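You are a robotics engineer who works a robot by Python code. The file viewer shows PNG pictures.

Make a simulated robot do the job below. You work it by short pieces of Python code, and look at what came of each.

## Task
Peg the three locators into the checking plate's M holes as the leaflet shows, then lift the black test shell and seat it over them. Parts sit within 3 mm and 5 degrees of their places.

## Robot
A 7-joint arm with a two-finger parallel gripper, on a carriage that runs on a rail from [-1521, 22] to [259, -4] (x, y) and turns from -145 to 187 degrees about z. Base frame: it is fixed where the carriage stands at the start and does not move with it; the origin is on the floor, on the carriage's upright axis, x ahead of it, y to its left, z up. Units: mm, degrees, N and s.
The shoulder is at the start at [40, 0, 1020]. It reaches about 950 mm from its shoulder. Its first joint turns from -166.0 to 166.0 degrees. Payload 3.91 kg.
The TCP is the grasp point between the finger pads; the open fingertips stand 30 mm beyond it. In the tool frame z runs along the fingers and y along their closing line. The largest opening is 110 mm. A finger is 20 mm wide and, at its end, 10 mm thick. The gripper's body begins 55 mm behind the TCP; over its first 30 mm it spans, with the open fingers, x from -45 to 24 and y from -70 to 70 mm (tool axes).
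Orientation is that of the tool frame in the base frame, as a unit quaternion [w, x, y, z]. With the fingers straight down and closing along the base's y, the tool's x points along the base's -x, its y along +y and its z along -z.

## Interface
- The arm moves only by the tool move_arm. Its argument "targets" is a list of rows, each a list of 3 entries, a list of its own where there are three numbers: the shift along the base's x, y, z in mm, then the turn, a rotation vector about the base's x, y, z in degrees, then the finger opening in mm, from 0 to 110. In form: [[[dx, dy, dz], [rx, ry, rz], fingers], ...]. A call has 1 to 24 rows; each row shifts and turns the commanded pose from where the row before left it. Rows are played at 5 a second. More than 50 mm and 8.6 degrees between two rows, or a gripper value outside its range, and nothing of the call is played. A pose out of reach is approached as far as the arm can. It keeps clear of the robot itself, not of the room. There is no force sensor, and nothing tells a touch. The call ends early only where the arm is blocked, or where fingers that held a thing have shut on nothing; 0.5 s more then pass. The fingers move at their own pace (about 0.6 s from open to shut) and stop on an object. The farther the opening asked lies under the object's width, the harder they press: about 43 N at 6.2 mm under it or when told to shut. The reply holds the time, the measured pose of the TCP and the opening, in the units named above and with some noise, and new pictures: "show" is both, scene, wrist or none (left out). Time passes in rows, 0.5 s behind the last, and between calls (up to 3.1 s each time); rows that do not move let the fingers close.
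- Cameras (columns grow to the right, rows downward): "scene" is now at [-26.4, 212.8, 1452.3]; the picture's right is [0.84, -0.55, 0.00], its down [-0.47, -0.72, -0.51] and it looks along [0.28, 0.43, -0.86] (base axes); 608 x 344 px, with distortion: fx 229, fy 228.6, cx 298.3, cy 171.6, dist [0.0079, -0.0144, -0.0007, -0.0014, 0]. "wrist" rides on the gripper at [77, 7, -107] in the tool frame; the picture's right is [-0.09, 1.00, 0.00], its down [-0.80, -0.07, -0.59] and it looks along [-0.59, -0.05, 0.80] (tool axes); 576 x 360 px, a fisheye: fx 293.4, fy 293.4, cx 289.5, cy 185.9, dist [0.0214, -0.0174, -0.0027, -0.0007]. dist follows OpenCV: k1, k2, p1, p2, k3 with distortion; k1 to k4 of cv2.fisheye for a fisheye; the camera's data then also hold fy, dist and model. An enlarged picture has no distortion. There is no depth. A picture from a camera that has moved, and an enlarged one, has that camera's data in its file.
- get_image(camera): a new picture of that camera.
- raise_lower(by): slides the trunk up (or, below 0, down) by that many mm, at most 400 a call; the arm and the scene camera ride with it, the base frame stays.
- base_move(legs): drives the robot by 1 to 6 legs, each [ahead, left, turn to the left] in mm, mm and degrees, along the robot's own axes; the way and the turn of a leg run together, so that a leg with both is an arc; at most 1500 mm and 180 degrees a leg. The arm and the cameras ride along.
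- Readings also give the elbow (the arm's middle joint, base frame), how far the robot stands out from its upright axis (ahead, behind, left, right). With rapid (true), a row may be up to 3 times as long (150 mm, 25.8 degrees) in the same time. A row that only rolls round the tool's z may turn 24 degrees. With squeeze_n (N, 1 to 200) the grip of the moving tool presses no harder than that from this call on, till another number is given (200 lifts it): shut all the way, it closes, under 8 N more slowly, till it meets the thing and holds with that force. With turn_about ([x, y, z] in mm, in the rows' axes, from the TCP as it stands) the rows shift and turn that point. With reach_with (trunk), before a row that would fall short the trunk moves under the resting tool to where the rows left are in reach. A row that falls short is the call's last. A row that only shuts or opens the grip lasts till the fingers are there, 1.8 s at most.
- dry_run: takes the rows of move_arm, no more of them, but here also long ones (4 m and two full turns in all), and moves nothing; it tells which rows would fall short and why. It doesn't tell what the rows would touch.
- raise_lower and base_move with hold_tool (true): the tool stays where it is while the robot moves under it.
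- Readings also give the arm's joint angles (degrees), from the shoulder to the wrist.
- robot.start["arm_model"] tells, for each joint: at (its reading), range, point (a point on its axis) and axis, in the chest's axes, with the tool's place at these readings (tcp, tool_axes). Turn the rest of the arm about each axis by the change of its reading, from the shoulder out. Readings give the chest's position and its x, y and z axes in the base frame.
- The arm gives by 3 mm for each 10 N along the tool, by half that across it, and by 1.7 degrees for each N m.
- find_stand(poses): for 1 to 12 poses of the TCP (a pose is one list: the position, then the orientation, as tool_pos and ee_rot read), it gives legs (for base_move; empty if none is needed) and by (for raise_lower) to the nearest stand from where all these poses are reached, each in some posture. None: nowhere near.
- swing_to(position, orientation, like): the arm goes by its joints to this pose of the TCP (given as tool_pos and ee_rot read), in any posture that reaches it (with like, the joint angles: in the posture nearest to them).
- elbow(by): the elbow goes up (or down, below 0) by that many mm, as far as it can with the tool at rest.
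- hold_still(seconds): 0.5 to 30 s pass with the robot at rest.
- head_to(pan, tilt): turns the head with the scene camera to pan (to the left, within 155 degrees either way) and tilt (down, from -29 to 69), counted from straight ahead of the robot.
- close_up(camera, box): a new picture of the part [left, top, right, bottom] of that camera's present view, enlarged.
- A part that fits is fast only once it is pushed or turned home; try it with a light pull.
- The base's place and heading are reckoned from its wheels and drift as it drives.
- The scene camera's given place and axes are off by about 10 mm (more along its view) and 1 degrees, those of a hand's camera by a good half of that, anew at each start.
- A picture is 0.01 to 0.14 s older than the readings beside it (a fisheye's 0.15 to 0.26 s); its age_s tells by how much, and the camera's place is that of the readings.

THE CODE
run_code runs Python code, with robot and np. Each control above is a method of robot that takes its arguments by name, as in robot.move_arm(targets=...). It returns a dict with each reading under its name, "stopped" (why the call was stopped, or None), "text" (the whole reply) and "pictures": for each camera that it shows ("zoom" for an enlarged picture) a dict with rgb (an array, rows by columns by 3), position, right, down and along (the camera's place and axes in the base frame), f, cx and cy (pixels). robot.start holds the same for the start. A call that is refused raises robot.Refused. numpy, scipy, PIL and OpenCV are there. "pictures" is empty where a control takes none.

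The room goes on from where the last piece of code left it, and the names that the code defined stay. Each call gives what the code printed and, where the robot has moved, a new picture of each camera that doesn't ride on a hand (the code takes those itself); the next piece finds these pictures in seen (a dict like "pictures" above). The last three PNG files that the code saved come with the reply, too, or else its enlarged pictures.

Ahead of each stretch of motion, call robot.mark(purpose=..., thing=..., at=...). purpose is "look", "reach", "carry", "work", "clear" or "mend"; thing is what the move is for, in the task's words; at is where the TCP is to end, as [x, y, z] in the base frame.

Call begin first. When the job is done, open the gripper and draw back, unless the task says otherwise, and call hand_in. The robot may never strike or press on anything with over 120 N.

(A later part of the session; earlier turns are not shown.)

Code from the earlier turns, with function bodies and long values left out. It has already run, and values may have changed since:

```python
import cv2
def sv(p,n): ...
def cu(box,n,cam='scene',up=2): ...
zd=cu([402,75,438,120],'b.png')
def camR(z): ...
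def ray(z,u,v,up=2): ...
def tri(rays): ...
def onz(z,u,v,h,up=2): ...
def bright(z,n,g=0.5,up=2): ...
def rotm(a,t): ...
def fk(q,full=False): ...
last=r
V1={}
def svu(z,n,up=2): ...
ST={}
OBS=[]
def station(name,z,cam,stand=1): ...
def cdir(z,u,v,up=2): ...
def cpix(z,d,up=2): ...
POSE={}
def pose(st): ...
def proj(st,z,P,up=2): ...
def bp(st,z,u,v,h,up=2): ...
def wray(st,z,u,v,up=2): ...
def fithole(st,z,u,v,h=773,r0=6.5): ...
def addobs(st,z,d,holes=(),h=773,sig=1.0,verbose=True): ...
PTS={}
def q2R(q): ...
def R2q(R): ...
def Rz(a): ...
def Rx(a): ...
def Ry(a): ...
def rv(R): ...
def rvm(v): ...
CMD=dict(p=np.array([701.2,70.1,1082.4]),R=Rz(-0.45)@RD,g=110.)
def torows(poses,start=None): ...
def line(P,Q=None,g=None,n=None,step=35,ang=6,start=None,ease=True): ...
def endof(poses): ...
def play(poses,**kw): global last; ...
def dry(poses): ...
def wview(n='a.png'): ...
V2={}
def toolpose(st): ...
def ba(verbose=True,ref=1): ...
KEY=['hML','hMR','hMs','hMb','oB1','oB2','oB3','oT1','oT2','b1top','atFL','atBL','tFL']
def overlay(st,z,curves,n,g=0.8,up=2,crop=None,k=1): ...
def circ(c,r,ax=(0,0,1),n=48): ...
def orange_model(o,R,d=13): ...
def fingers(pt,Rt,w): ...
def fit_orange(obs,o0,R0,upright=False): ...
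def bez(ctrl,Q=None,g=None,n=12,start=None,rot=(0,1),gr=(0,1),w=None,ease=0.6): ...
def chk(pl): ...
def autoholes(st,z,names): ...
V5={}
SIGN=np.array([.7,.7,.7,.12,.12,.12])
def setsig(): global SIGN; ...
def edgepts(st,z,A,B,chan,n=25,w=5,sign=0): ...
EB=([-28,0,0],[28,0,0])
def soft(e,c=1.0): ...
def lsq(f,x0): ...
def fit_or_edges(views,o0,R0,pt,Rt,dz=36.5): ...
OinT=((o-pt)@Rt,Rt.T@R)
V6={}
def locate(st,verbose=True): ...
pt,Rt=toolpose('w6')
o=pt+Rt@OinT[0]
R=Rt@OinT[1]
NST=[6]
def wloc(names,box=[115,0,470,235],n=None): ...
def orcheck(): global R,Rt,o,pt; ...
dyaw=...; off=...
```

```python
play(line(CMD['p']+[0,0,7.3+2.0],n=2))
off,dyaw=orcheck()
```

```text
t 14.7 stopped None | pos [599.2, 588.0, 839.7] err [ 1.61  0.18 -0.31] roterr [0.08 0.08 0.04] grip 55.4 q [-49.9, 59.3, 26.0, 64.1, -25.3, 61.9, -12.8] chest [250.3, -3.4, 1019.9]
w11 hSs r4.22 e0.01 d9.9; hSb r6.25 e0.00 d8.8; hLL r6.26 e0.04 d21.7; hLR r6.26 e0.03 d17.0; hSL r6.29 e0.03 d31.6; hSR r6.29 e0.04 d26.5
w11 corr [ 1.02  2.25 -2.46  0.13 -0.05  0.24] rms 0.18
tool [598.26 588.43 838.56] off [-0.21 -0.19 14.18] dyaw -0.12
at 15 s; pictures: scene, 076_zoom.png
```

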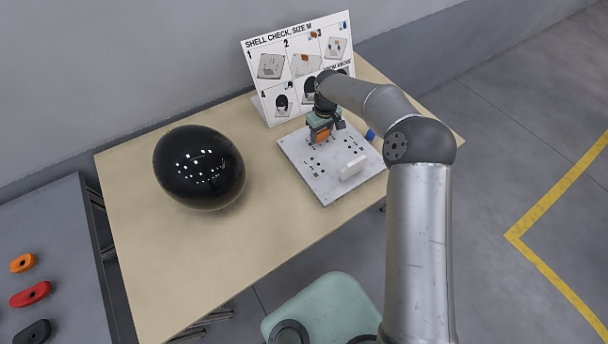

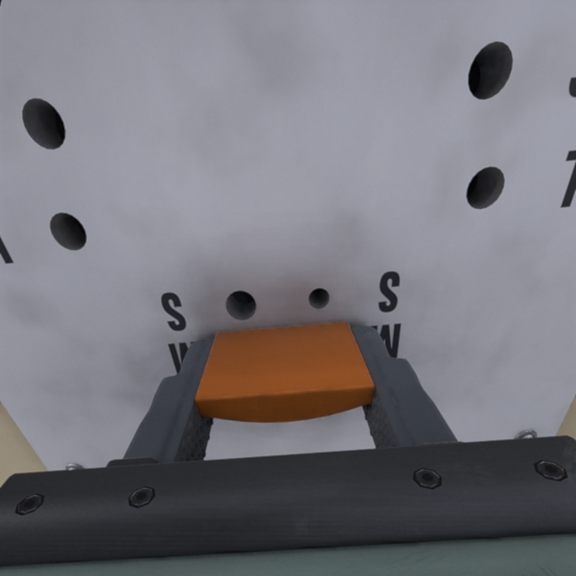

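```python
off,dyaw=orcheck();st=f'w{NST[0]}'
z=cu([205,50,385,210],'a.png',cam='wrist',up=2)
for zz,s_ in ((V6['or'],'w6'),(z,st)):
    p_,R_=toolpose(s_);oo=p_+R_@OinT[0];RR=R_@OinT[1]
    q=edgepts(s_,zz,oo+RR@EB[0],oo+RR@EB[1],[1,0,-1],w=7);print(q.mean(0))
z2=cu([308,122,338,150],'c.png',up=2)
```

```text
w12 hSs r4.22 e0.00 d10.0; hSb r6.25 e0.01 d8.8; hLL r6.26 e0.03 d21.7; hLR r6.26 e0.04 d17.0; hSL r6.28 e0.03 d31.6; hSR r6.29 e0.04 d26.5
w12 corr [ 1.03  2.23 -2.46  0.14 -0.05  0.24] rms 0.17
tool [598.26 588.43 838.57] off [-0.21 -0.19 14.18] dyaw -0.12
[269.36 279.6 ]
[269.37 279.69]
at 15 s; pictures: a.png, c.png
```

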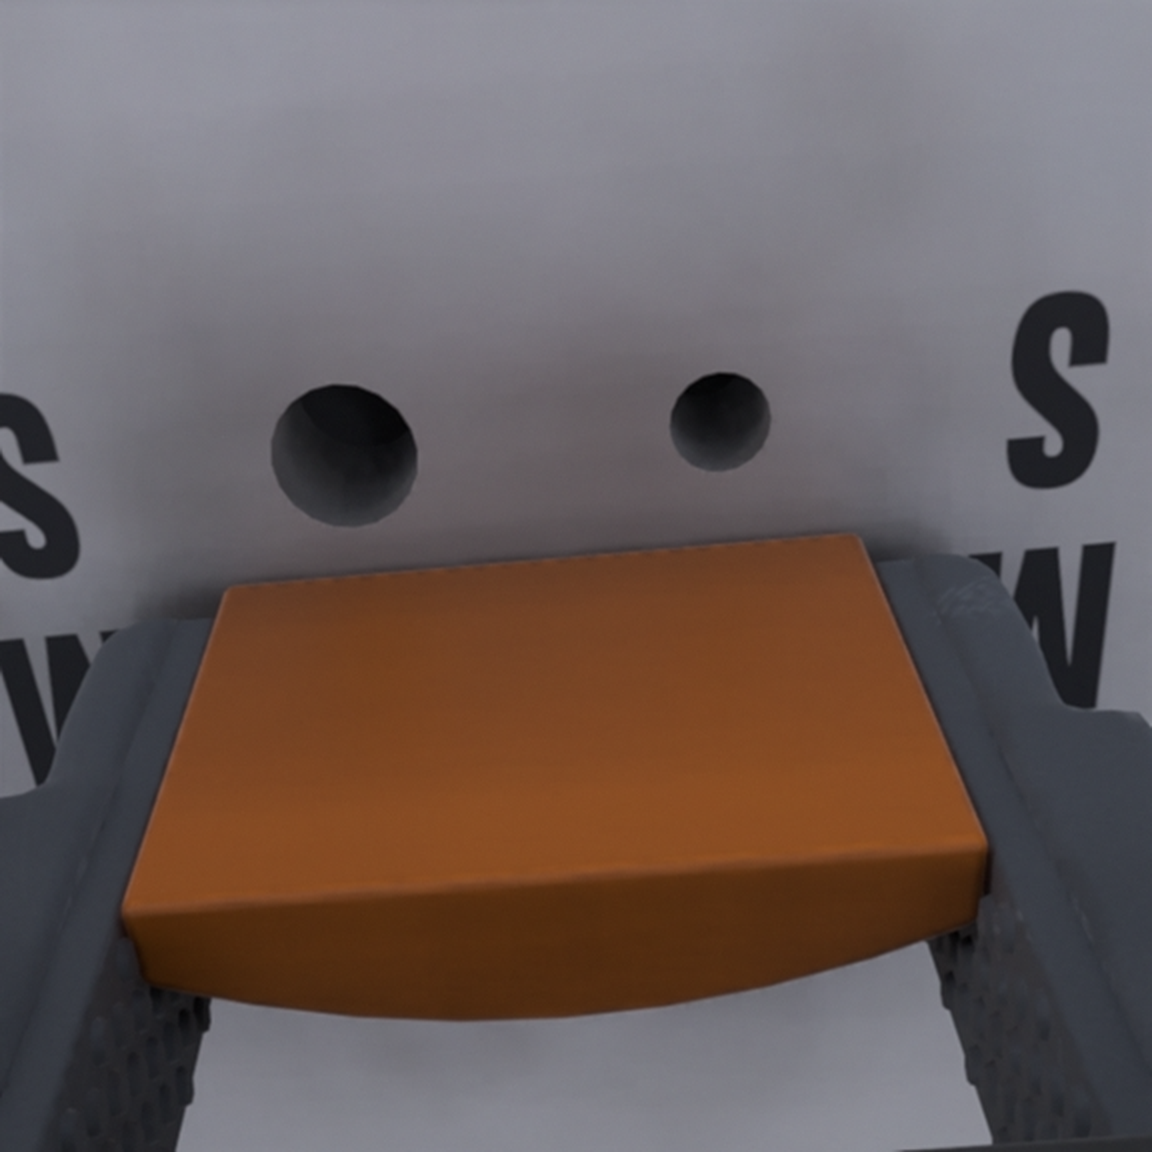

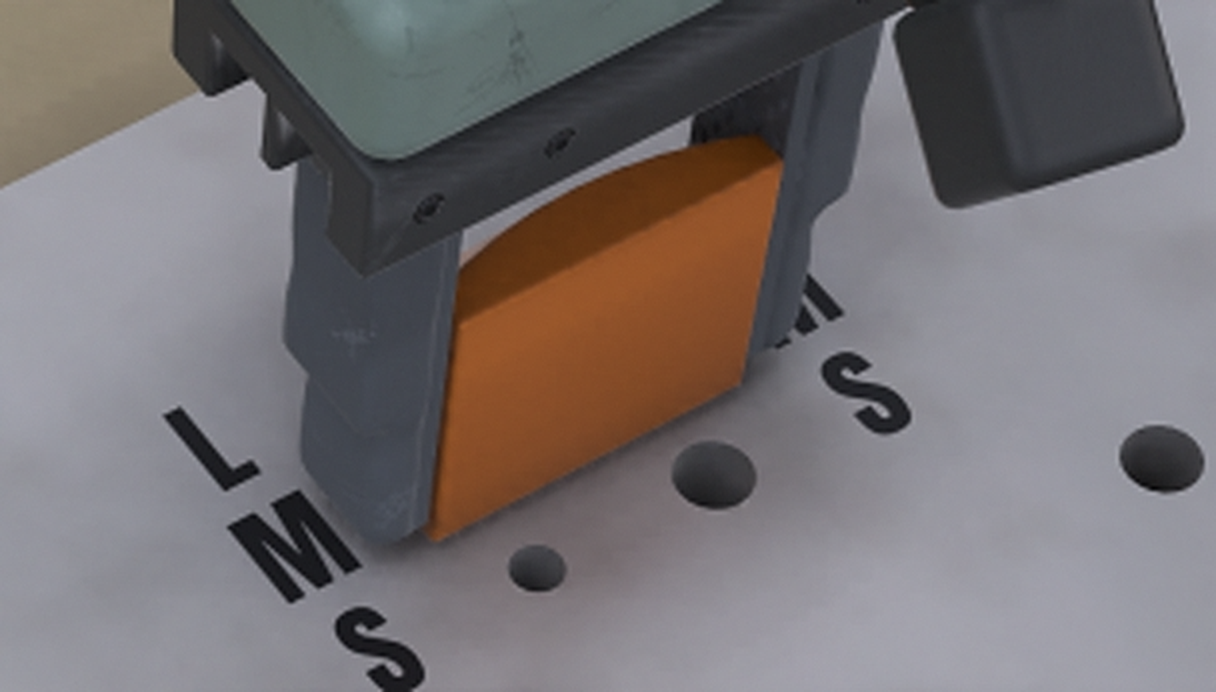

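```python
play(line(CMD['p']+[0,0,-15.5],n=3))
off,dyaw=orcheck()
play(line(CMD['p']+[0,0,15.5],n=3))
off,dyaw=orcheck();st=f'w{NST[0]}'
z=cu([205,50,385,210],'a.png',cam='wrist',up=1)
p_,R_=toolpose(st);oo=p_+R_@OinT[0];RR=R_@OinT[1]
q=edgepts(st,z,oo+RR@EB[0],oo+RR@EB[1],[1,0,-1],w=7);print(q.mean(0))
```

```text
t 15.5 stopped None | pos [598.7, 587.8, 837.9] err [ 1.11 -0.02 13.39] roterr [0.   0.16 0.04] grip 55.4 q [-50.1, 59.9, 25.9, 63.5, -25.3, 61.9, -12.9] chest [250.1, -5.0, 1020.4]
w13 hSs r4.21 e0.02 d9.0; hSb r6.24 e0.04 d6.5; hLL r6.24 e0.04 d18.0; hLR r6.25 e0.00 d8.4; hSL r6.25 e0.03 d24.4; hSR r6.27 e0.03 d15.2
w13 corr [ 1.79  1.15 -1.96  0.05  0.01  0.25] rms 0.18
tool [598.33 588.57 837.3 ] off [-0.25 -0.34 15.45] dyaw -0.13
t 16.5 stopped None | pos [597.6, 588.8, 839.3] err [ 0.01  0.98 -0.71] roterr [-0.08  0.08  0.2 ] grip 55.4 q [-50.1, 59.5, 25.9, 63.6, -25.2, 62.2, -13.0] chest [250.4, -2.9, 1019.7]
w14 hSs r4.20 e0.00 d2.4; hSb r6.23 e0.03 d1.9; hLL r6.24 e0.04 d8.9; hLR r6.23 e0.03 d7.6; hSL r6.25 e0.03 d13.4; hSR r6.25 e0.03 d12.1
w14 corr [ 0.26  0.77 -1.73  0.04 -0.08  0.23] rms 0.16
tool [598.42 588.88 838.1 ] off [-0.23 -0.45 14.65] dyaw -0.2
[269.37 279.72]
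at 16 s; pictures: scene, a.png
```

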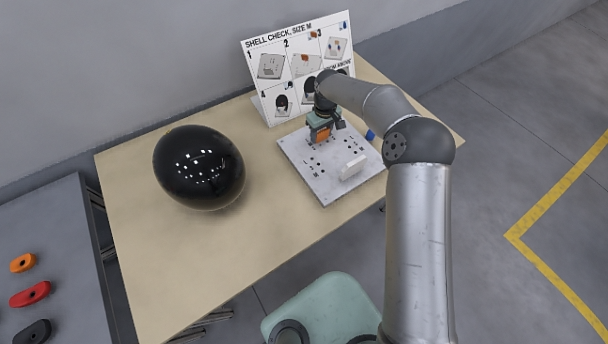

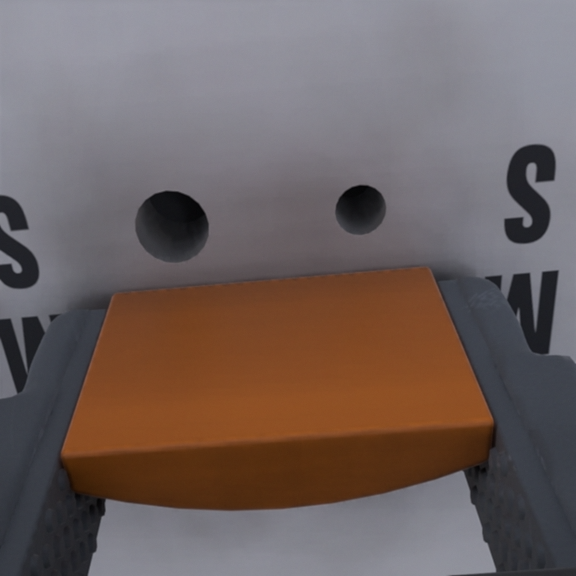

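```python
def blue_contour(st,z,P,rad=60,minarea=40):
    a=np.asarray(z['rgb']).astype(np.float32);k=4
    a=cv2.resize(cv2.GaussianBlur(a,(0,0),0.6),None,fx=k,fy=k,interpolation=cv2.INTER_CUBIC)
    sat=(a[...,2]-a[...,0])/(a[...,2]+a[...,0]+20)
    m=(sat>0.22).astype(np.uint8);cs,_=cv2.findContours(m,cv2.RETR_EXTERNAL,cv2.CHAIN_APPROX_NONE)
    c0=proj(st,z,P,k);cs=[c for c in cs if cv2.contourArea(c)>minarea*16]
    c=max(cs,key=lambda c:cv2.pointPolygonTest(c,(float(c0[0]),float(c0[1])),True))[:,0].astype(float)
    H,W=m.shape;c=c[(c[:,0]>3)&(c[:,1]>3)&(c[:,0]<W-4)&(c[:,1]<H-4)]
    c=c[np.linspace(0,len(c)-1,120).astype(int)];return (c+0.5)/k-0.5
TH=np.linspace(0,2*np.pi,720,endpoint=False);NN=np.stack([np.cos(TH),np.sin(TH)])
def hulldist(c,uv):
    hu=uv[cv2.convexHull(uv.astype(np.float32),returnPoints=False)[:,0]];e=np.roll(hu,-1,0)-hu;n=np.stack([e[:,1],-e[:,0]],1);n/=np.linalg.norm(n,axis=1)[:,None]+1e-12
    if ((hu.mean(0)-hu)*n).sum(1).mean()>0:n=-n
    return (c@n.T-(hu*n).sum(1)).max(1)
BS=np.array([16,31,62,6.5])
def blue_circles(b,a,S=None):
    S=BS if S is None else S;a=np.array(a,float)/np.linalg.norm(a)
    return [circ(b,S[0],a,64),circ(b+a*S[1],S[0],a,64),circ(b+a*S[2],S[3],a,64)]
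def blue_model(b,a): return blue_circles(b,a)+[(circ(b-np.array(a)*15,5.95,a),1),(circ(b,5.95,a),1)]
def blue_res(views,b,a,S=None):
    P=np.concatenate(blue_circles(b,a,S));out=[]
    for st,z,c in views:
        p,R=pose(st);dep=((b-p)@R)[2];out.append(hulldist(c,proj(st,z,P,1))*dep/z['f'])
    return out
b1=np.array([759.5,499,794.]);b2=np.array([872,575,794.])
vs1=[(st,z,blue_contour(st,z,b1+[0,0,30])) for st,z in (('s0',zd),('s1',V1['blues']),('w1',V1['w_st']),('w2',V2['bl']),('w5',V5['bl']))]
vs2=[(st,z,blue_contour(st,z,b2+[0,30,0])) for st,z in (('s0',zd),('s1',V1['blues']),('w1',V1['w_st']),('w2',V2['bl']),('w5',V5['bl']))]
f=lambda x:soft(np.concatenate(blue_res(vs1,x[:3],[0,0,1],x[7:])+blue_res(vs2,x[3:6],[np.sin(np.radians(x[6])),np.cos(np.radians(x[6])),0],x[7:])),0.3)
s=lsq(f,[*b1,*b2,0,*BS]);print(s.x,np.sqrt((s.fun.reshape(10,-1)**2).mean(1)))
b1=s.x[:3];b2=s.x[3:6];a2=np.array([np.sin(np.radians(s.x[6])),np.cos(np.radians(s.x[6])),0]);BS=s.x[7:]
overlay('w2',V2['bl'],blue_model(b1,[0,0,1])+blue_model(b2,a2),'a.png',crop=(0,440,700,1040),k=1)
for nm,a,b in (('wT_FL',(711,402),(889,470)),('wT_BL',(693,380),(942,464)),('wT_FR',(827,331),(722,770)),('wT_BR',(809,313),(759,767)),('wS_FL',(670,447),(842,428))):
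    print(nm,tri([wray('s1',V1['plate'],*a),wray('w1',V1['w_pl'],*b)]))
```

```text
[760.24 499.5  795.43 878.05 578.6  792.57  -1.04  15.28  28.95  58.38   6.13] [0.38 0.29 0.32 0.27 0.44 0.7  0.63 1.   0.84 0.71]
wT_FL (array([561.59, 408.29, 884.03]), [np.float64(0.576212000637283), np.float64(0.5762120006373516)])
wT_BL (array([561.91, 421.35, 885.34]), [np.float64(0.12022691522572891), np.float64(0.1202269152256052)])
wT_FR (array([629.79, 408.51, 884.57]), [np.float64(0.3303210459967553), np.float64(0.33032104599670997)])
wT_BR (array([629.88, 420.68, 884.83]), [np.float64(0.15752128023090772), np.float64(0.15752128023078577)])
wS_FL (array([545.23, 409.65, 860.68]), [np.float64(0.9609014483302789), np.float64(0.9609014483304045)])
at 16 s; pictures: a.png
```

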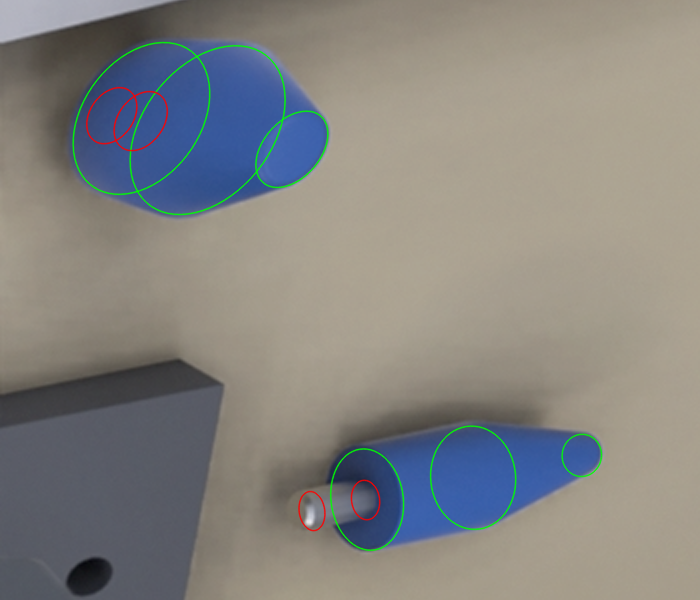

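```python
robot.mark(purpose='work',thing='orange locator',at=[598,588.5,837])
p0=CMD['p']+[0,0,-3.5]
play([(p0,CMD['R'],45)])
robot.mark(purpose='clear',thing='orange locator',at=[598,588.5,900])
pl=[(p0,CMD['R'],70)]
pl+=line(p0+[0,0,52],None,None,n=2,start=endof(pl),ease=False)
pl+=bez([p0+[0,0,100],[760,499.5,945],[760,499.3,903]],None,64,n=7,start=endof(pl),ease=0.2);chk(pl)
play(pl)
z=cu([296,112,350,162],'c.png',up=1)
w=wview()
```

```text
t 16.9 stopped None | pos [597.3, 588.8, 838.6] err [-0.29  0.98  2.09] roterr [0.   0.   0.04] grip 55.4 q [-50.0, 59.5, 25.8, 64.0, -25.2, 61.7, -12.9] chest [250.4, -2.7, 1019.9]
10 max step 33.1 max turn 0.0
t 19.6 stopped None | pos [759.8, 501.2, 902.6] err [-0.2  1.9 -0.4] roterr [0.08 0.08 0.04] grip 64.1 q [-35.7, 59.2, 27.4, 53.3, -24.4, 72.1, -30.8] chest [250.2, -2.8, 1019.2]
at 20 s; pictures: scene, c.png, a.png
```

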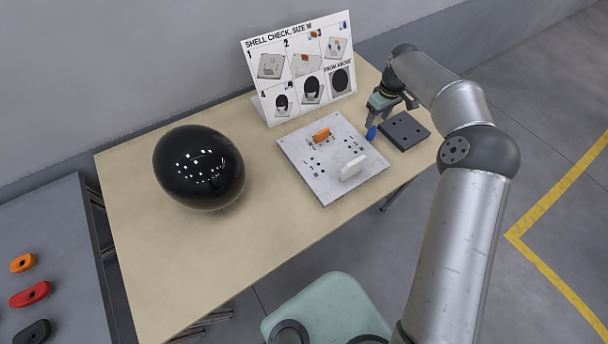

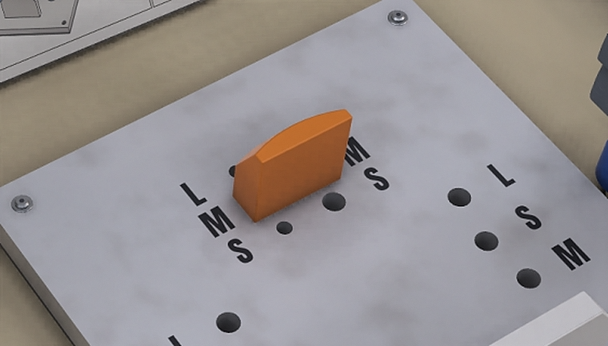

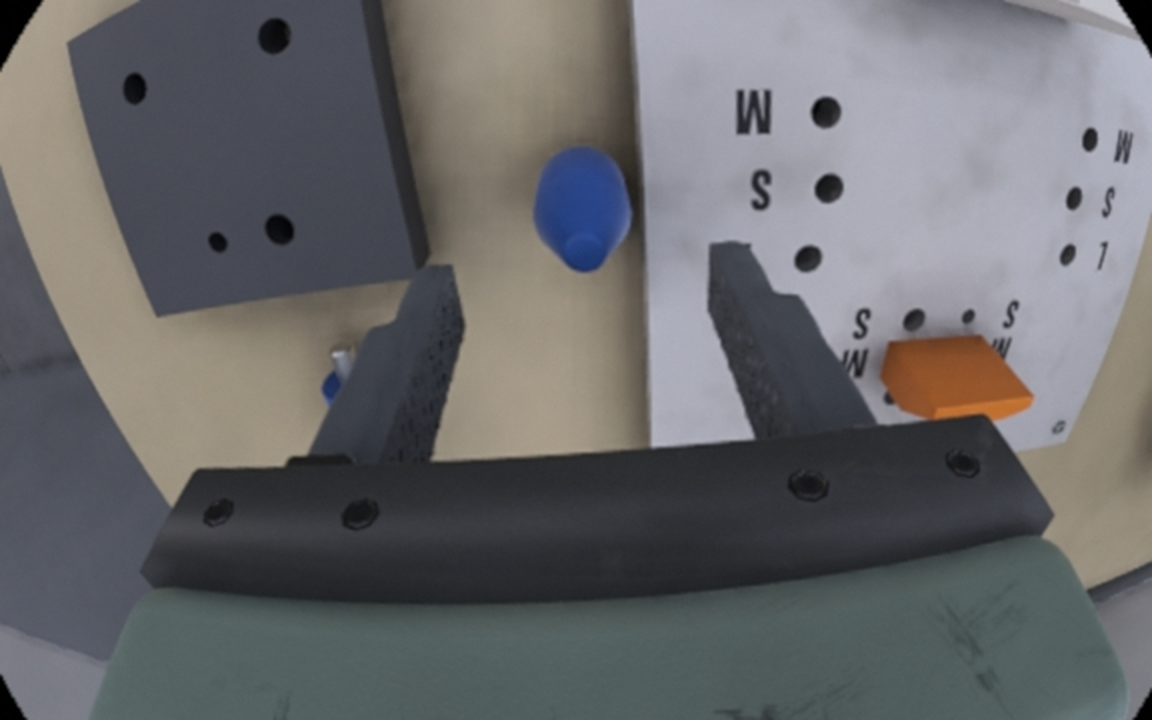

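```python
def blue_contour(st,z,P,thr=0.2,hull=True):
    a=np.asarray(z['rgb']).astype(np.float32);k=3
    a=cv2.resize(cv2.GaussianBlur(a,(0,0),0.6),None,fx=k,fy=k,interpolation=cv2.INTER_CUBIC)
    sat=(a[...,2]-a[...,0])/(a[...,2]+a[...,0]+20)
    m=(sat>thr).astype(np.uint8);cs,_=cv2.findContours(m,cv2.RETR_EXTERNAL,cv2.CHAIN_APPROX_NONE)
    c0=proj(st,z,P,k);cs=[c for c in cs if cv2.contourArea(c)>400]
    c=max(cs,key=lambda c:cv2.pointPolygonTest(c,(float(c0[0]),float(c0[1])),True))[:,0].astype(float)
    if hull: c=c[hulldist(c,c)>-4]
    H,W=m.shape;c=c[(c[:,0]>3)&(c[:,1]>3)&(c[:,0]<W-4)&(c[:,1]<H-4)]
    c=c[np.linspace(0,len(c)-1,120).astype(int)];return (c+0.5)/k-0.5
def zoom(box,cam='wrist'): return robot.close_up(camera=cam,box=box)['pictures']['zoom']
def newst(z,cam='wrist',stand=1):
    NST[0]+=1;st=f'{cam[0]}{NST[0]}';station(st,z,cam,stand);return st
zA=zoom([390,35,560,175]);st=newst(zA);autoholes(st,zA,['hMR','hSR','hLR','hML','hSL','hLL','hSs','hSb'])
zB=zoom([50,5,170,135]);autoholes(st,zB,['hAL','hAR','hAb','hAs'])
zC=zoom([250,60,335,145])
OBS[:]=[o for o in OBS if o[0] not in ('w7','w9','w10','w11','w12','w13')]
def setsig():
    global SIGN
    sts=[s for s in ST if any(o[0]==s for o in OBS)]
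    SIGN=np.array([[.5,.5,.5,.05,.05,.05] if ST[s]['cam']=='scene' else [1.,1.,1.,.15,.15,.45] for s in sts])
setsig();ba(KEY[:4]+['b1top','atFL','atBL'])
BS=np.array([15.8,29.7,59.6,6.3])
vs=[(st,zC,blue_contour(st,zC,b1+[0,0,30]))]+[(s_,z_,blue_contour(s_,z_,b1+[0,0,30],0.12)) for s_,z_ in (('s1',V1['blues']),('w2',V2['bl']),('w5',V5['bl']))]
s=lsq(lambda x:soft(np.concatenate(blue_res(vs,x[:3],[0,0,1],x[3:])),0.3),[*b1,*BS]);print(s.x,np.sqrt((s.fun.reshape(4,-1)**2).mean(1)))
b1=s.x[:3];BS=s.x[3:];overlay(st,zC,blue_model(b1,[0,0,1]),'a.png',up=1)
pt,Rt=toolpose(st);print(pt,rv(Rt@CMD['R'].T),b1-pt)
d=b1-pt;assert np.hypot(d[0],d[1])<4
robot.mark(purpose='reach',thing='standing blue locator',at=[760,499.5,835])
play(line(CMD['p']+[d[0],d[1],835.5-pt[2]],None,56,n=4))
zA=zoom([400,35,576,200]);st=newst(zA);svu(zA,'b.png',1)
zC=zoom([205,60,385,220]);overlay(st,zC,blue_model(b1,[0,0,1]),'c.png',up=1)
```

```text
w15 hMR r6.17 e0.03 d2.5; hSR r6.15 e0.04 d1.7; hLR r6.13 e0.04 d0.9; hML r6.17 e0.04 d3.7; hSL r6.15 e0.04 d3.2; hLL r6.15 e0.04 d2.9; hSs r4.13 e0.03 d1.8; hSb r6.14 e0.04 d1.4
w15 hAL r6.90 e0.04 d9.4; hAR r6.89 e0.04 d15.4; hAb r6.86 e0.04 d6.1; hAs r4.86 e0.04 d8.4
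rms 0.41 worst [('s1', 'oB2', 2.2), ('s0', 'oT2', 1.8), ('s1', 'oT3', 1.5), ('w1', 'cFR', 1.4), ('s2', 'aBL', 1.3)]
scene [ 12.4   -5.72 -12.59  -0.56   0.47  -0.49] [1.21 1.25 1.46 0.07 0.08 0.11]
wrist [-2.44  3.9   7.12  0.36  0.5   0.27] [0.36 0.39 0.91 0.08 0.11 0.13]
base [[ 0.46 -0.28  0.02]]
  s0 [ 0.11 -0.03 -0.26  0.01  0.02  0.  ]
  w0 [-0.41  0.09  0.33  0.07 -0.04  0.01]
  s1 [ 0.06  0.12 -0.04 -0.02 -0.01  0.  ]
  w1 [-0.09  0.24  0.48  0.13  0.05  0.15]
  w2 [ 0.25 -0.08 -0.53 -0.09  0.03  0.19]
  s2 [-0.03 -0.06  0.09 -0.   -0.01 -0.  ]
  w5 [-0.89 -0.7   0.67 -0.05  0.07 -0.92]
  s5 [-0.08 -0.06  0.25  0.01 -0.   -0.  ]
  w6 [-0.51  0.14  0.27 -0.02  0.07  0.08]
  w8 [ 1.74 -0.1   0.24  0.01 -0.12  0.29]
  w14 [-0.23  0.29 -1.23  0.01 -0.05  0.12]
  w15 [-0.1   0.21 -0.36 -0.    0.06  0.14]
atBL [827.57 525.88 778.26] [0.81 0.92 1.4 ]
atFL [825.65 386.29 777.92] [0.75 0.68 1.26]
b1top [759.58 498.84 855.04] [0.64 0.72 1.14]
hML [524.48 475.68 801.52] [0.51 0.58 1.16]
hMR [667.66 473.66 801.51] [0.51 0.57 1.16]
hMb [613.77 589.64 801.52] [0.57 0.72 1.16]
hMs [581.73 590.07 801.52] [0.57 0.72 1.16]
[759.73 499.12 795.24  15.65  29.84  59.56   6.43] [0.32 0.17 0.25 0.4 ]
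[760.59 499.99 903.59] [0.12 0.16 0.12] [  -0.87   -0.87 -108.35]
t 20.8 stopped None | pos [759.5, 501.1, 834.6] err [ 0.37  2.67 -0.31] roterr [0.08 0.08 0.04] grip 57.1 q [-36.0, 63.3, 25.9, 56.3, -25.4, 65.2, -29.8] chest [250.4, -2.8, 1019.2]
at 21 s; pictures: scene, a.png, b.png, c.png
```

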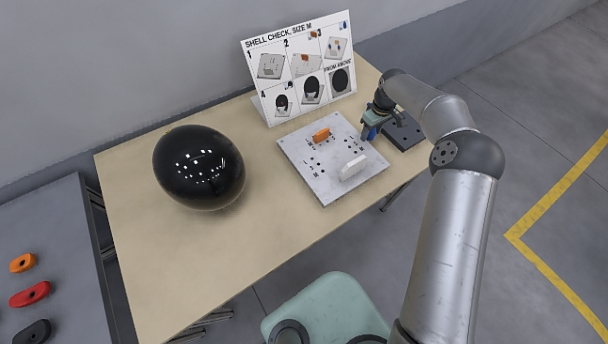

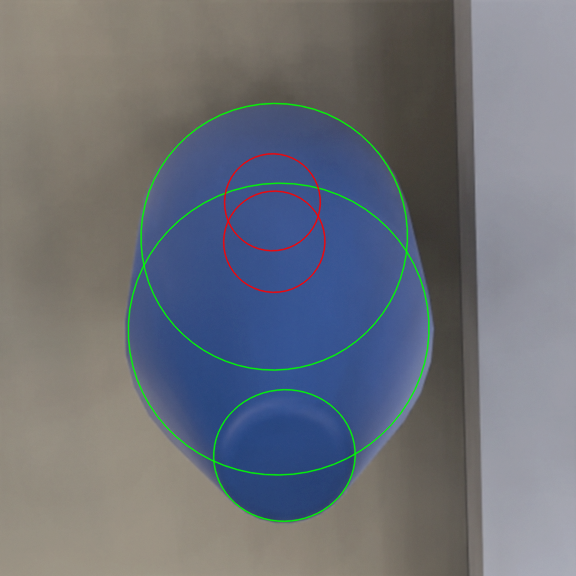

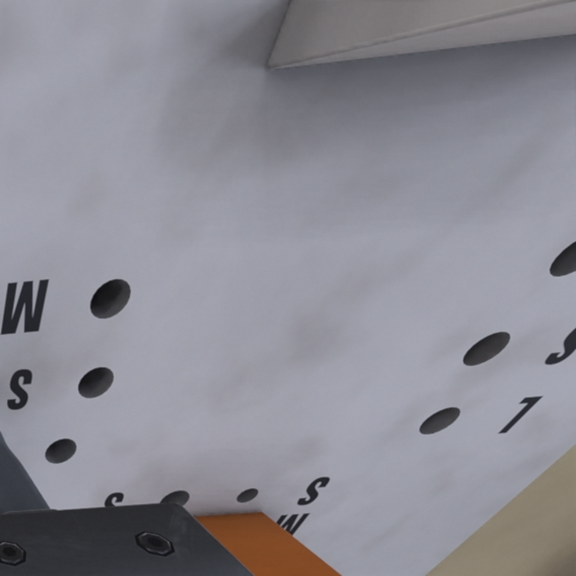

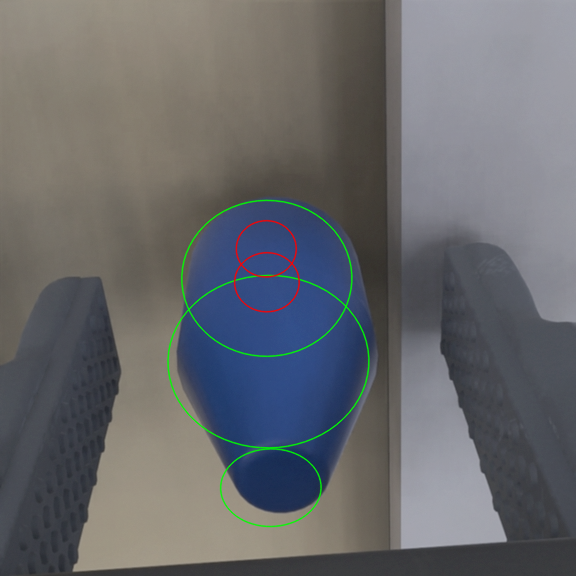

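```python
zA=zoom([400,35,576,200]);st=newst(zA);autoholes(st,zA,['hMR','hSR','hLR','hSL','hLL','hSs']);locate(st)
zC=zoom([205,60,385,220]);pt,Rt=toolpose(st)
vs=[(st,zC,blue_contour(st,zC,b1+[0,0,30],0.12))]
s=lsq(lambda x:soft(np.concatenate(blue_res(vs,np.array([x[0],x[1],b1[2]]),[0,0,1])),0.3),b1[:2]);print(s.x,pt)
d=s.x-pt[:2];assert np.hypot(*d)<3
p0=CMD['p']+[d[0],d[1],0]
play([(p0,CMD['R'],46),(p0,CMD['R'],38),(p0,CMD['R'],22)])
zC2=zoom([205,60,385,220]);svu(zC2,'a.png',1)
assert 28<last['gripper_width']<34
BinT=np.array([0,0,pt[2]-b1[2]]);print(BinT)
h=PTS['hMR'];tg=CMD['p']+[h[0]-s.x[0],h[1]-s.x[1],h[2]+16+6-b1[2]]
robot.mark(purpose='carry',thing='first blue locator',at=[667.7,473.7,842])
pl=bez([CMD['p']+[0,0,65],tg+[0,0,35],tg],n=7);chk(pl);print(np.array([p[0] for p in pl]).round(0).tolist())
play(pl)
w=wview('b.png')
zs_=cu([325,118,385,172],'c.png')
```

```text
w17 hMR r6.01 e0.03 d6.2; hSR r5.99 e0.03 d6.7; hLR r5.98 e0.04 d7.4; hSL r8.59 e0.49 d18.6; hLL r5.97 e0.04 d19.7; hSs r4.03 e0.03 d12.1
w17 corr [ 0.84 -1.26  3.21  0.25 -0.12  0.02] rms 2.29
[759.4  499.04] [759.47 499.04 839.43]
t 21.9 stopped None | pos [759.5, 501.0, 834.5] err [ 0.43  2.57 -0.41] roterr [0.08 0.08 0.04] grip 30.6 q [-36.0, 63.3, 25.9, 56.4, -25.4, 65.2, -29.8] chest [250.4, -2.8, 1019.2]
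[ 0.    0.   44.19]
7 max step 25.1 max turn 0.0
[[758.0, 498.0, 847.0], [750.0, 496.0, 865.0], [733.0, 491.0, 880.0], [710.0, 485.0, 887.0], [687.0, 478.0, 885.0], [671.0, 474.0, 875.0], [667.0, 473.0, 863.0]]
t 23.8 stopped None | pos [667.8, 473.4, 863.0] err [ 0.47  0.35 -0.18] roterr [0.08 0.08 0.04] grip 30.6 q [-34.4, 49.2, 28.4, 81.5, -25.7, 55.8, -20.3] chest [250.4, -2.8, 1019.8]
at 24 s; pictures: scene, a.png, b.png, c.png
```

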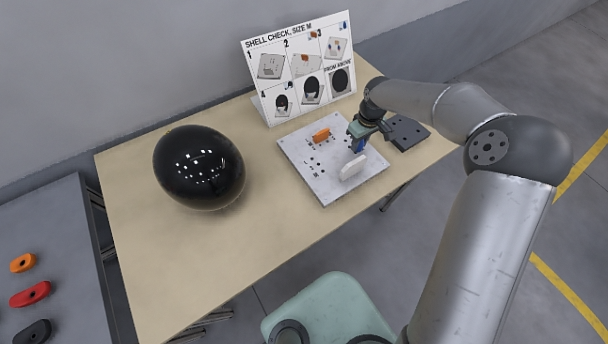

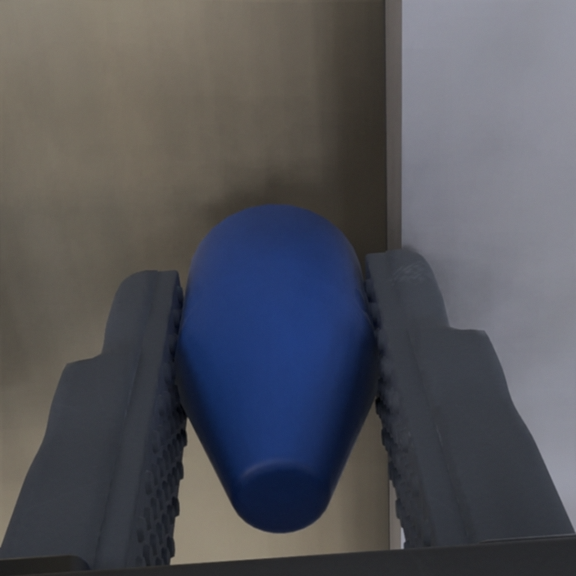

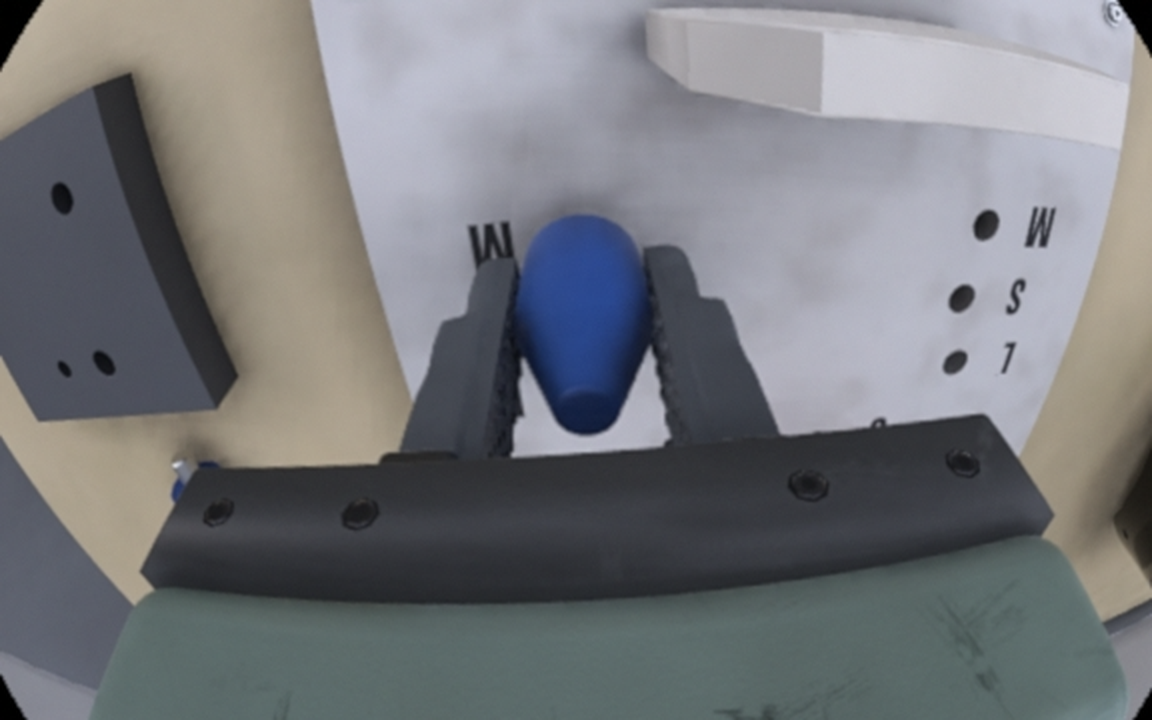

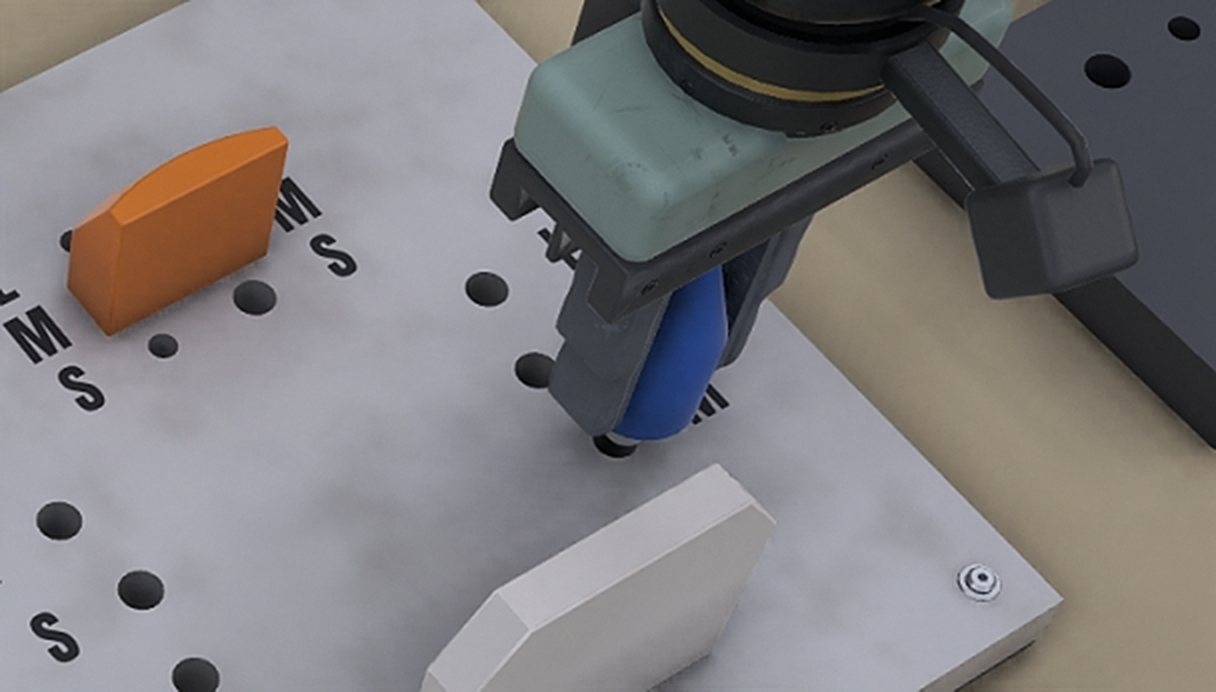

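```python
OBS[:]=[o for o in OBS if o[0]!='w17']
def track(st,pairs):
    "locate a station from holes, twice, dropping bad fits"
    for it in range(2):
        OBS[:]=[o for o in OBS if o[0]!=st];rep=[]
        for z,names in pairs:
            H,W=z['rgb'].shape[:2]
            for k in names:
                uv=proj(st,z,circ(PTS[k],7.5))
                if not(uv.min()>0 and uv[:,0].max()<2*W and uv[:,1].max()<2*H): continue
                r0=(4.15 if k.endswith('s') else 6.15)+(0.7 if k[1]=='A' else 0)
                (u,v),r,e=fithole(st,z,*proj(st,z,PTS[k]),PTS[k][2],r0)
                ok=abs(r-r0)<0.3 and e<0.12;rep.append(f'{k} {r:.2f}'+('' if ok else ' BAD'))
                if ok: OBS.append((st,k,cdir(z,u,v),np.hypot(0.2/z['f']*cdir(z,u,v)[2],0.0002)))
        locate(st,it==1)
    print(rep)
zA=zoom([450,85,520,200]);st=newst(zA);zB=zoom([15,80,80,200]);track(st,[(zA,['hML','hSL','hLL']),(zB,['hAL','hAb','hAs'])])
pt,Rt=toolpose(st);print(pt,rv(Rt@CMD['R'].T))
zC=zoom([225,90,360,230])
zS=zoom([325,118,385,172],'scene');ss=newst(zS,'scene');zS2=zoom([345,135,372,160],'scene');track(ss,[(zS,['hSs','hSb','hLR','hLL','hSL','hAb','hAs'])])
vs=[(st,zC,blue_contour(st,zC,pt-[0,0,10],0.2))]
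def fb(x):
    b=pt+Rt@[x[0],x[1],x[2]];a=Rt@rvm([x[3],x[4],0])@[0,0,-1.];return b,a
s=lsq(lambda x:np.concatenate([soft(np.concatenate(blue_res(vs,*fb(x),BS+[x[5],0,0,x[5]])),0.3)/0.5,[(x[2]-40.5)/1,x[3]/0.3,x[5]/0.2]]),[0,0,41,0,0,0]);print(s.x,np.sqrt((s.fun**2).mean())*.5)
b,a=fb(s.x);print(b,a,'off',PTS['hMR']-(b-16*a))
overlay(st,zC,blue_model(b,a),'a.png');overlay(ss,zS2,blue_model(b,a)+[(circ(PTS['hMR'],6.2),2)]+fingers(pt,Rt,31),'b.png')
```

```text
w18 corr [ 1.62 -0.2  -0.5  -0.03  0.03  0.09] rms 0.25
['hML 6.21', 'hSL 6.21', 'hLL 6.20', 'hAL 6.81', 'hAb 6.76', 'hAs 4.79']
[668.19 472.77 864.2 ] [0.   0.04 0.15]
s19 corr [-0.13 -0.01  0.12  0.01  0.   -0.02] rms 0.21
['hSs 4.23', 'hSb 6.19', 'hLR 6.18', 'hLL 6.22', 'hSL 6.20', 'hAb 6.82', 'hAs 4.82']
[ 0.29 -0.14 40.1  -0.02  0.15 -0.12] 0.3060934652722615
[668.3  472.48 824.1 ] [0. 0. 1.] off [-0.61  1.22 -6.59]
at 24 s; pictures: a.png, b.png
```

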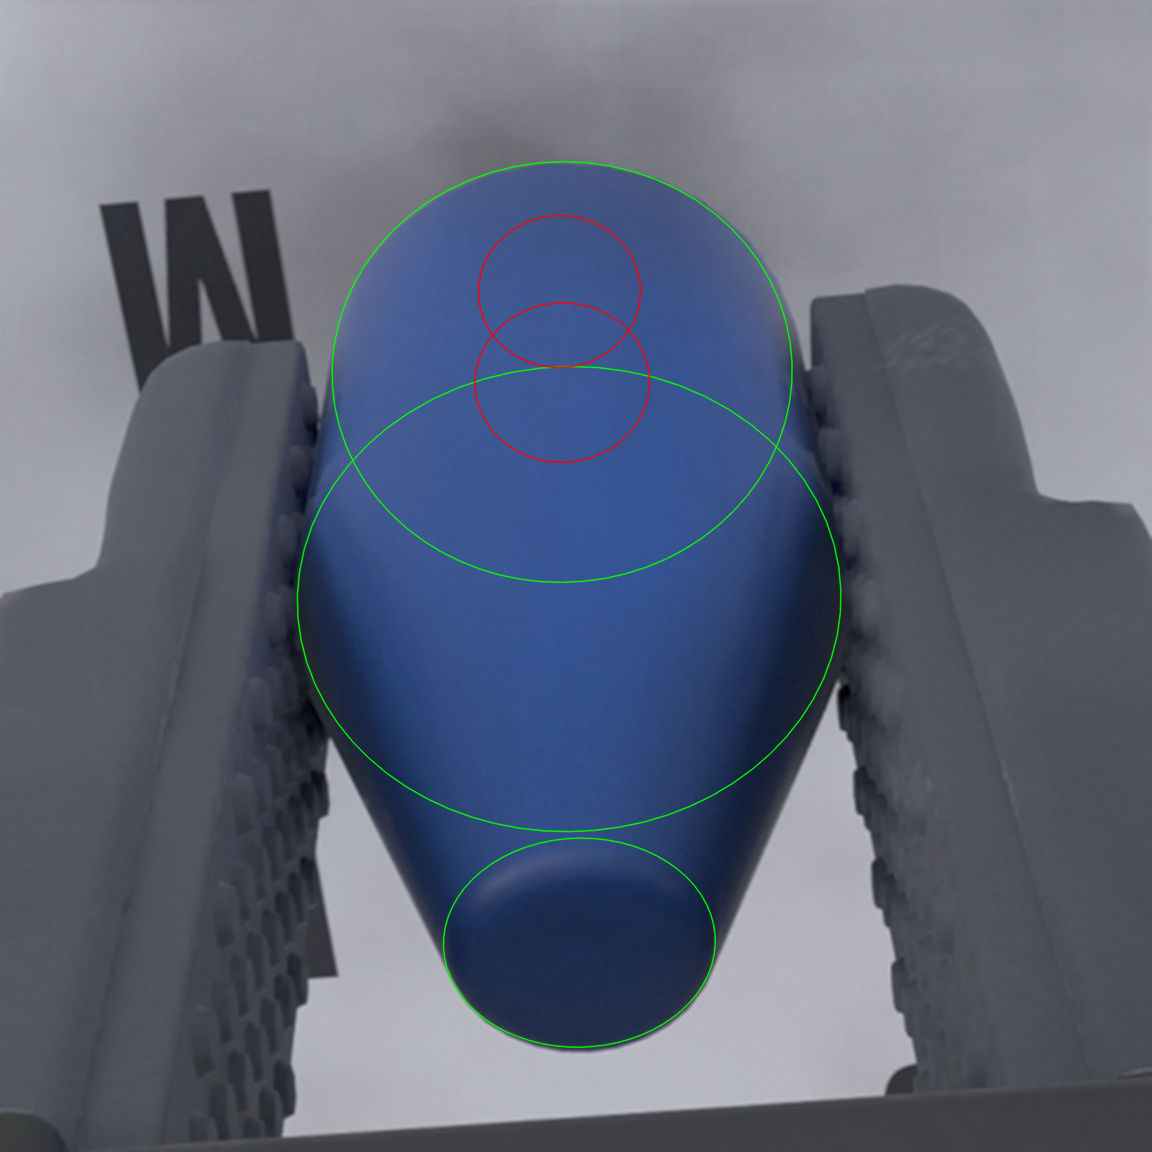

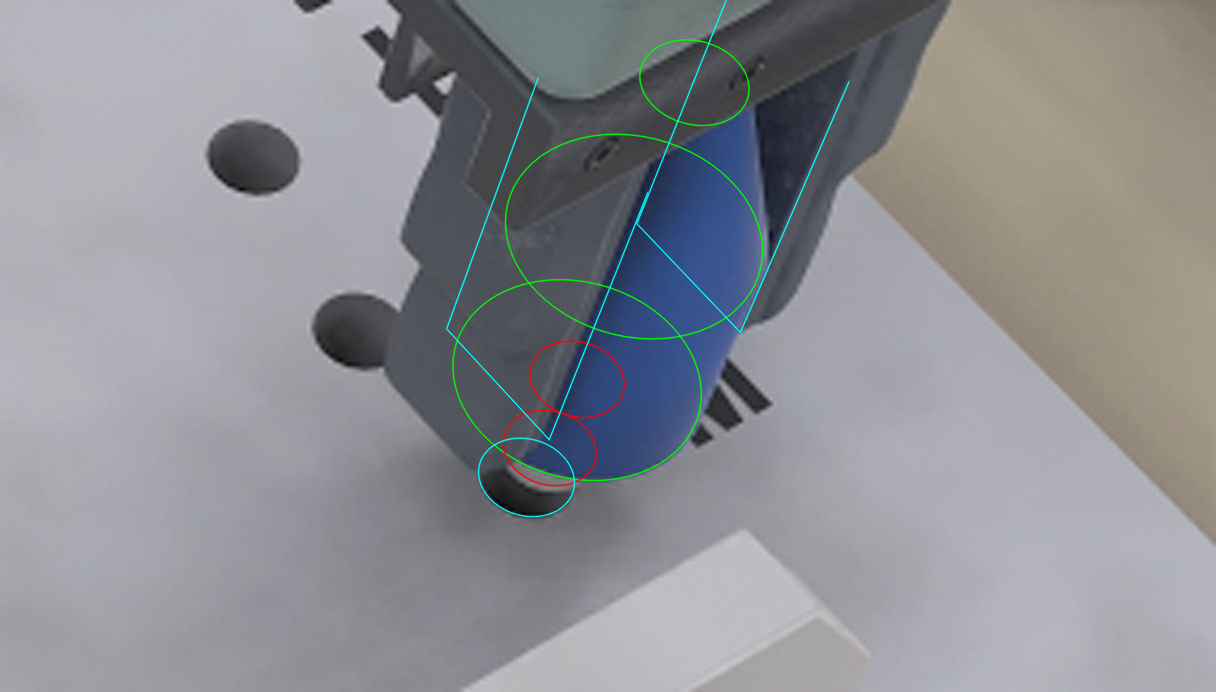

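```python
BinT=((b-pt)@Rt,a@Rt)
def bcheck(hole,boxes):
    global pt,Rt,b,a,st
    zz=[(zoom(bx),nm) for bx,nm in boxes];st=newst(zz[0][0]);track(st,zz)
    pt,Rt=toolpose(st);b=pt+Rt@BinT[0];a=Rt@BinT[1];off=PTS[hole]-(b-16*a);print('tool',pt,'axis',np.degrees(a[:2]),'off',off);return off
BX=[([450,85,530,205],['hML','hSL','hLL']),([5,80,80,210],['hAL','hAb','hAs'])]
robot.mark(purpose='work',thing='first blue locator',at=[667.7,473.7,842])
play(line(CMD['p']+[-0.5,1.1,-4],n=1))
off=bcheck('hMR',BX)
if np.hypot(*off[:2])<0.8:
    play(line(CMD['p']+[off[0]*.7,off[1]*.7,-9],n=2,ease=False))
    off=bcheck('hMR',BX)
    if off[2]>4.5:
        play(line(CMD['p']+[0,0,-(16-off[2])-9],n=4))
        off=bcheck('hMR',BX)
z=cu([345,135,372,160],'a.png',up=1)
```

```text
t 24.4 stopped None | pos [667.1, 474.3, 858.7] err [ 0.27  0.15 -0.48] roterr [0.08 0.08 0.04] grip 30.6 q [-34.7, 49.7, 28.3, 81.3, -25.9, 55.5, -20.1] chest [250.4, -2.8, 1019.8]
w20 corr [ 0.71  0.29 -0.42 -0.09 -0.01  0.15] rms 0.18
['hML 6.22', 'hSL 6.21', 'hLL 6.20', 'hAL 6.82', 'hAb 6.77', 'hAs 4.78']
tool [667.73 474.47 860.39] axis [0.1  0.14] off [-0.12 -0.48 -2.77]
t 25.2 stopped None | pos [667.3, 475.2, 851.4] err [0.55 1.38 1.22] roterr [0.08 0.08 0.04] grip 30.6 q [-34.8, 50.4, 27.9, 81.5, -26.2, 54.7, -19.9] chest [250.4, -2.8, 1019.8]
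w21 corr [ 1.28 -0.91 -0.   -0.08  0.13  0.05] rms 0.18
['hML 6.22', 'hSL 6.21', 'hLL 6.20', 'hAL 6.82', 'hAb 6.74', 'hAs 4.79']
tool [667.67 473.88 850.44] axis [0.12 0.19] off [-0.04  0.16  7.17]
t 26.2 stopped None | pos [667.6, 474.0, 840.5] err [0.85 0.18 8.15] roterr [-0.   -0.16  0.04] grip 30.6 q [-35.3, 51.4, 27.4, 81.5, -26.7, 53.6, -19.5] chest [250.0, -4.2, 1019.8]
w22 corr [ 0.61  0.32  0.05 -0.02 -0.01  0.03] rms 0.23
['hML 6.22', 'hSL 6.21', 'hLL 6.21', 'hAL 6.80', 'hAb 6.73', 'hAs 4.77']
tool [667.6  474.07 840.78] axis [-0.18  0.15] off [-0.27 -0.07 16.84]
at 26 s; pictures: scene, a.png
```

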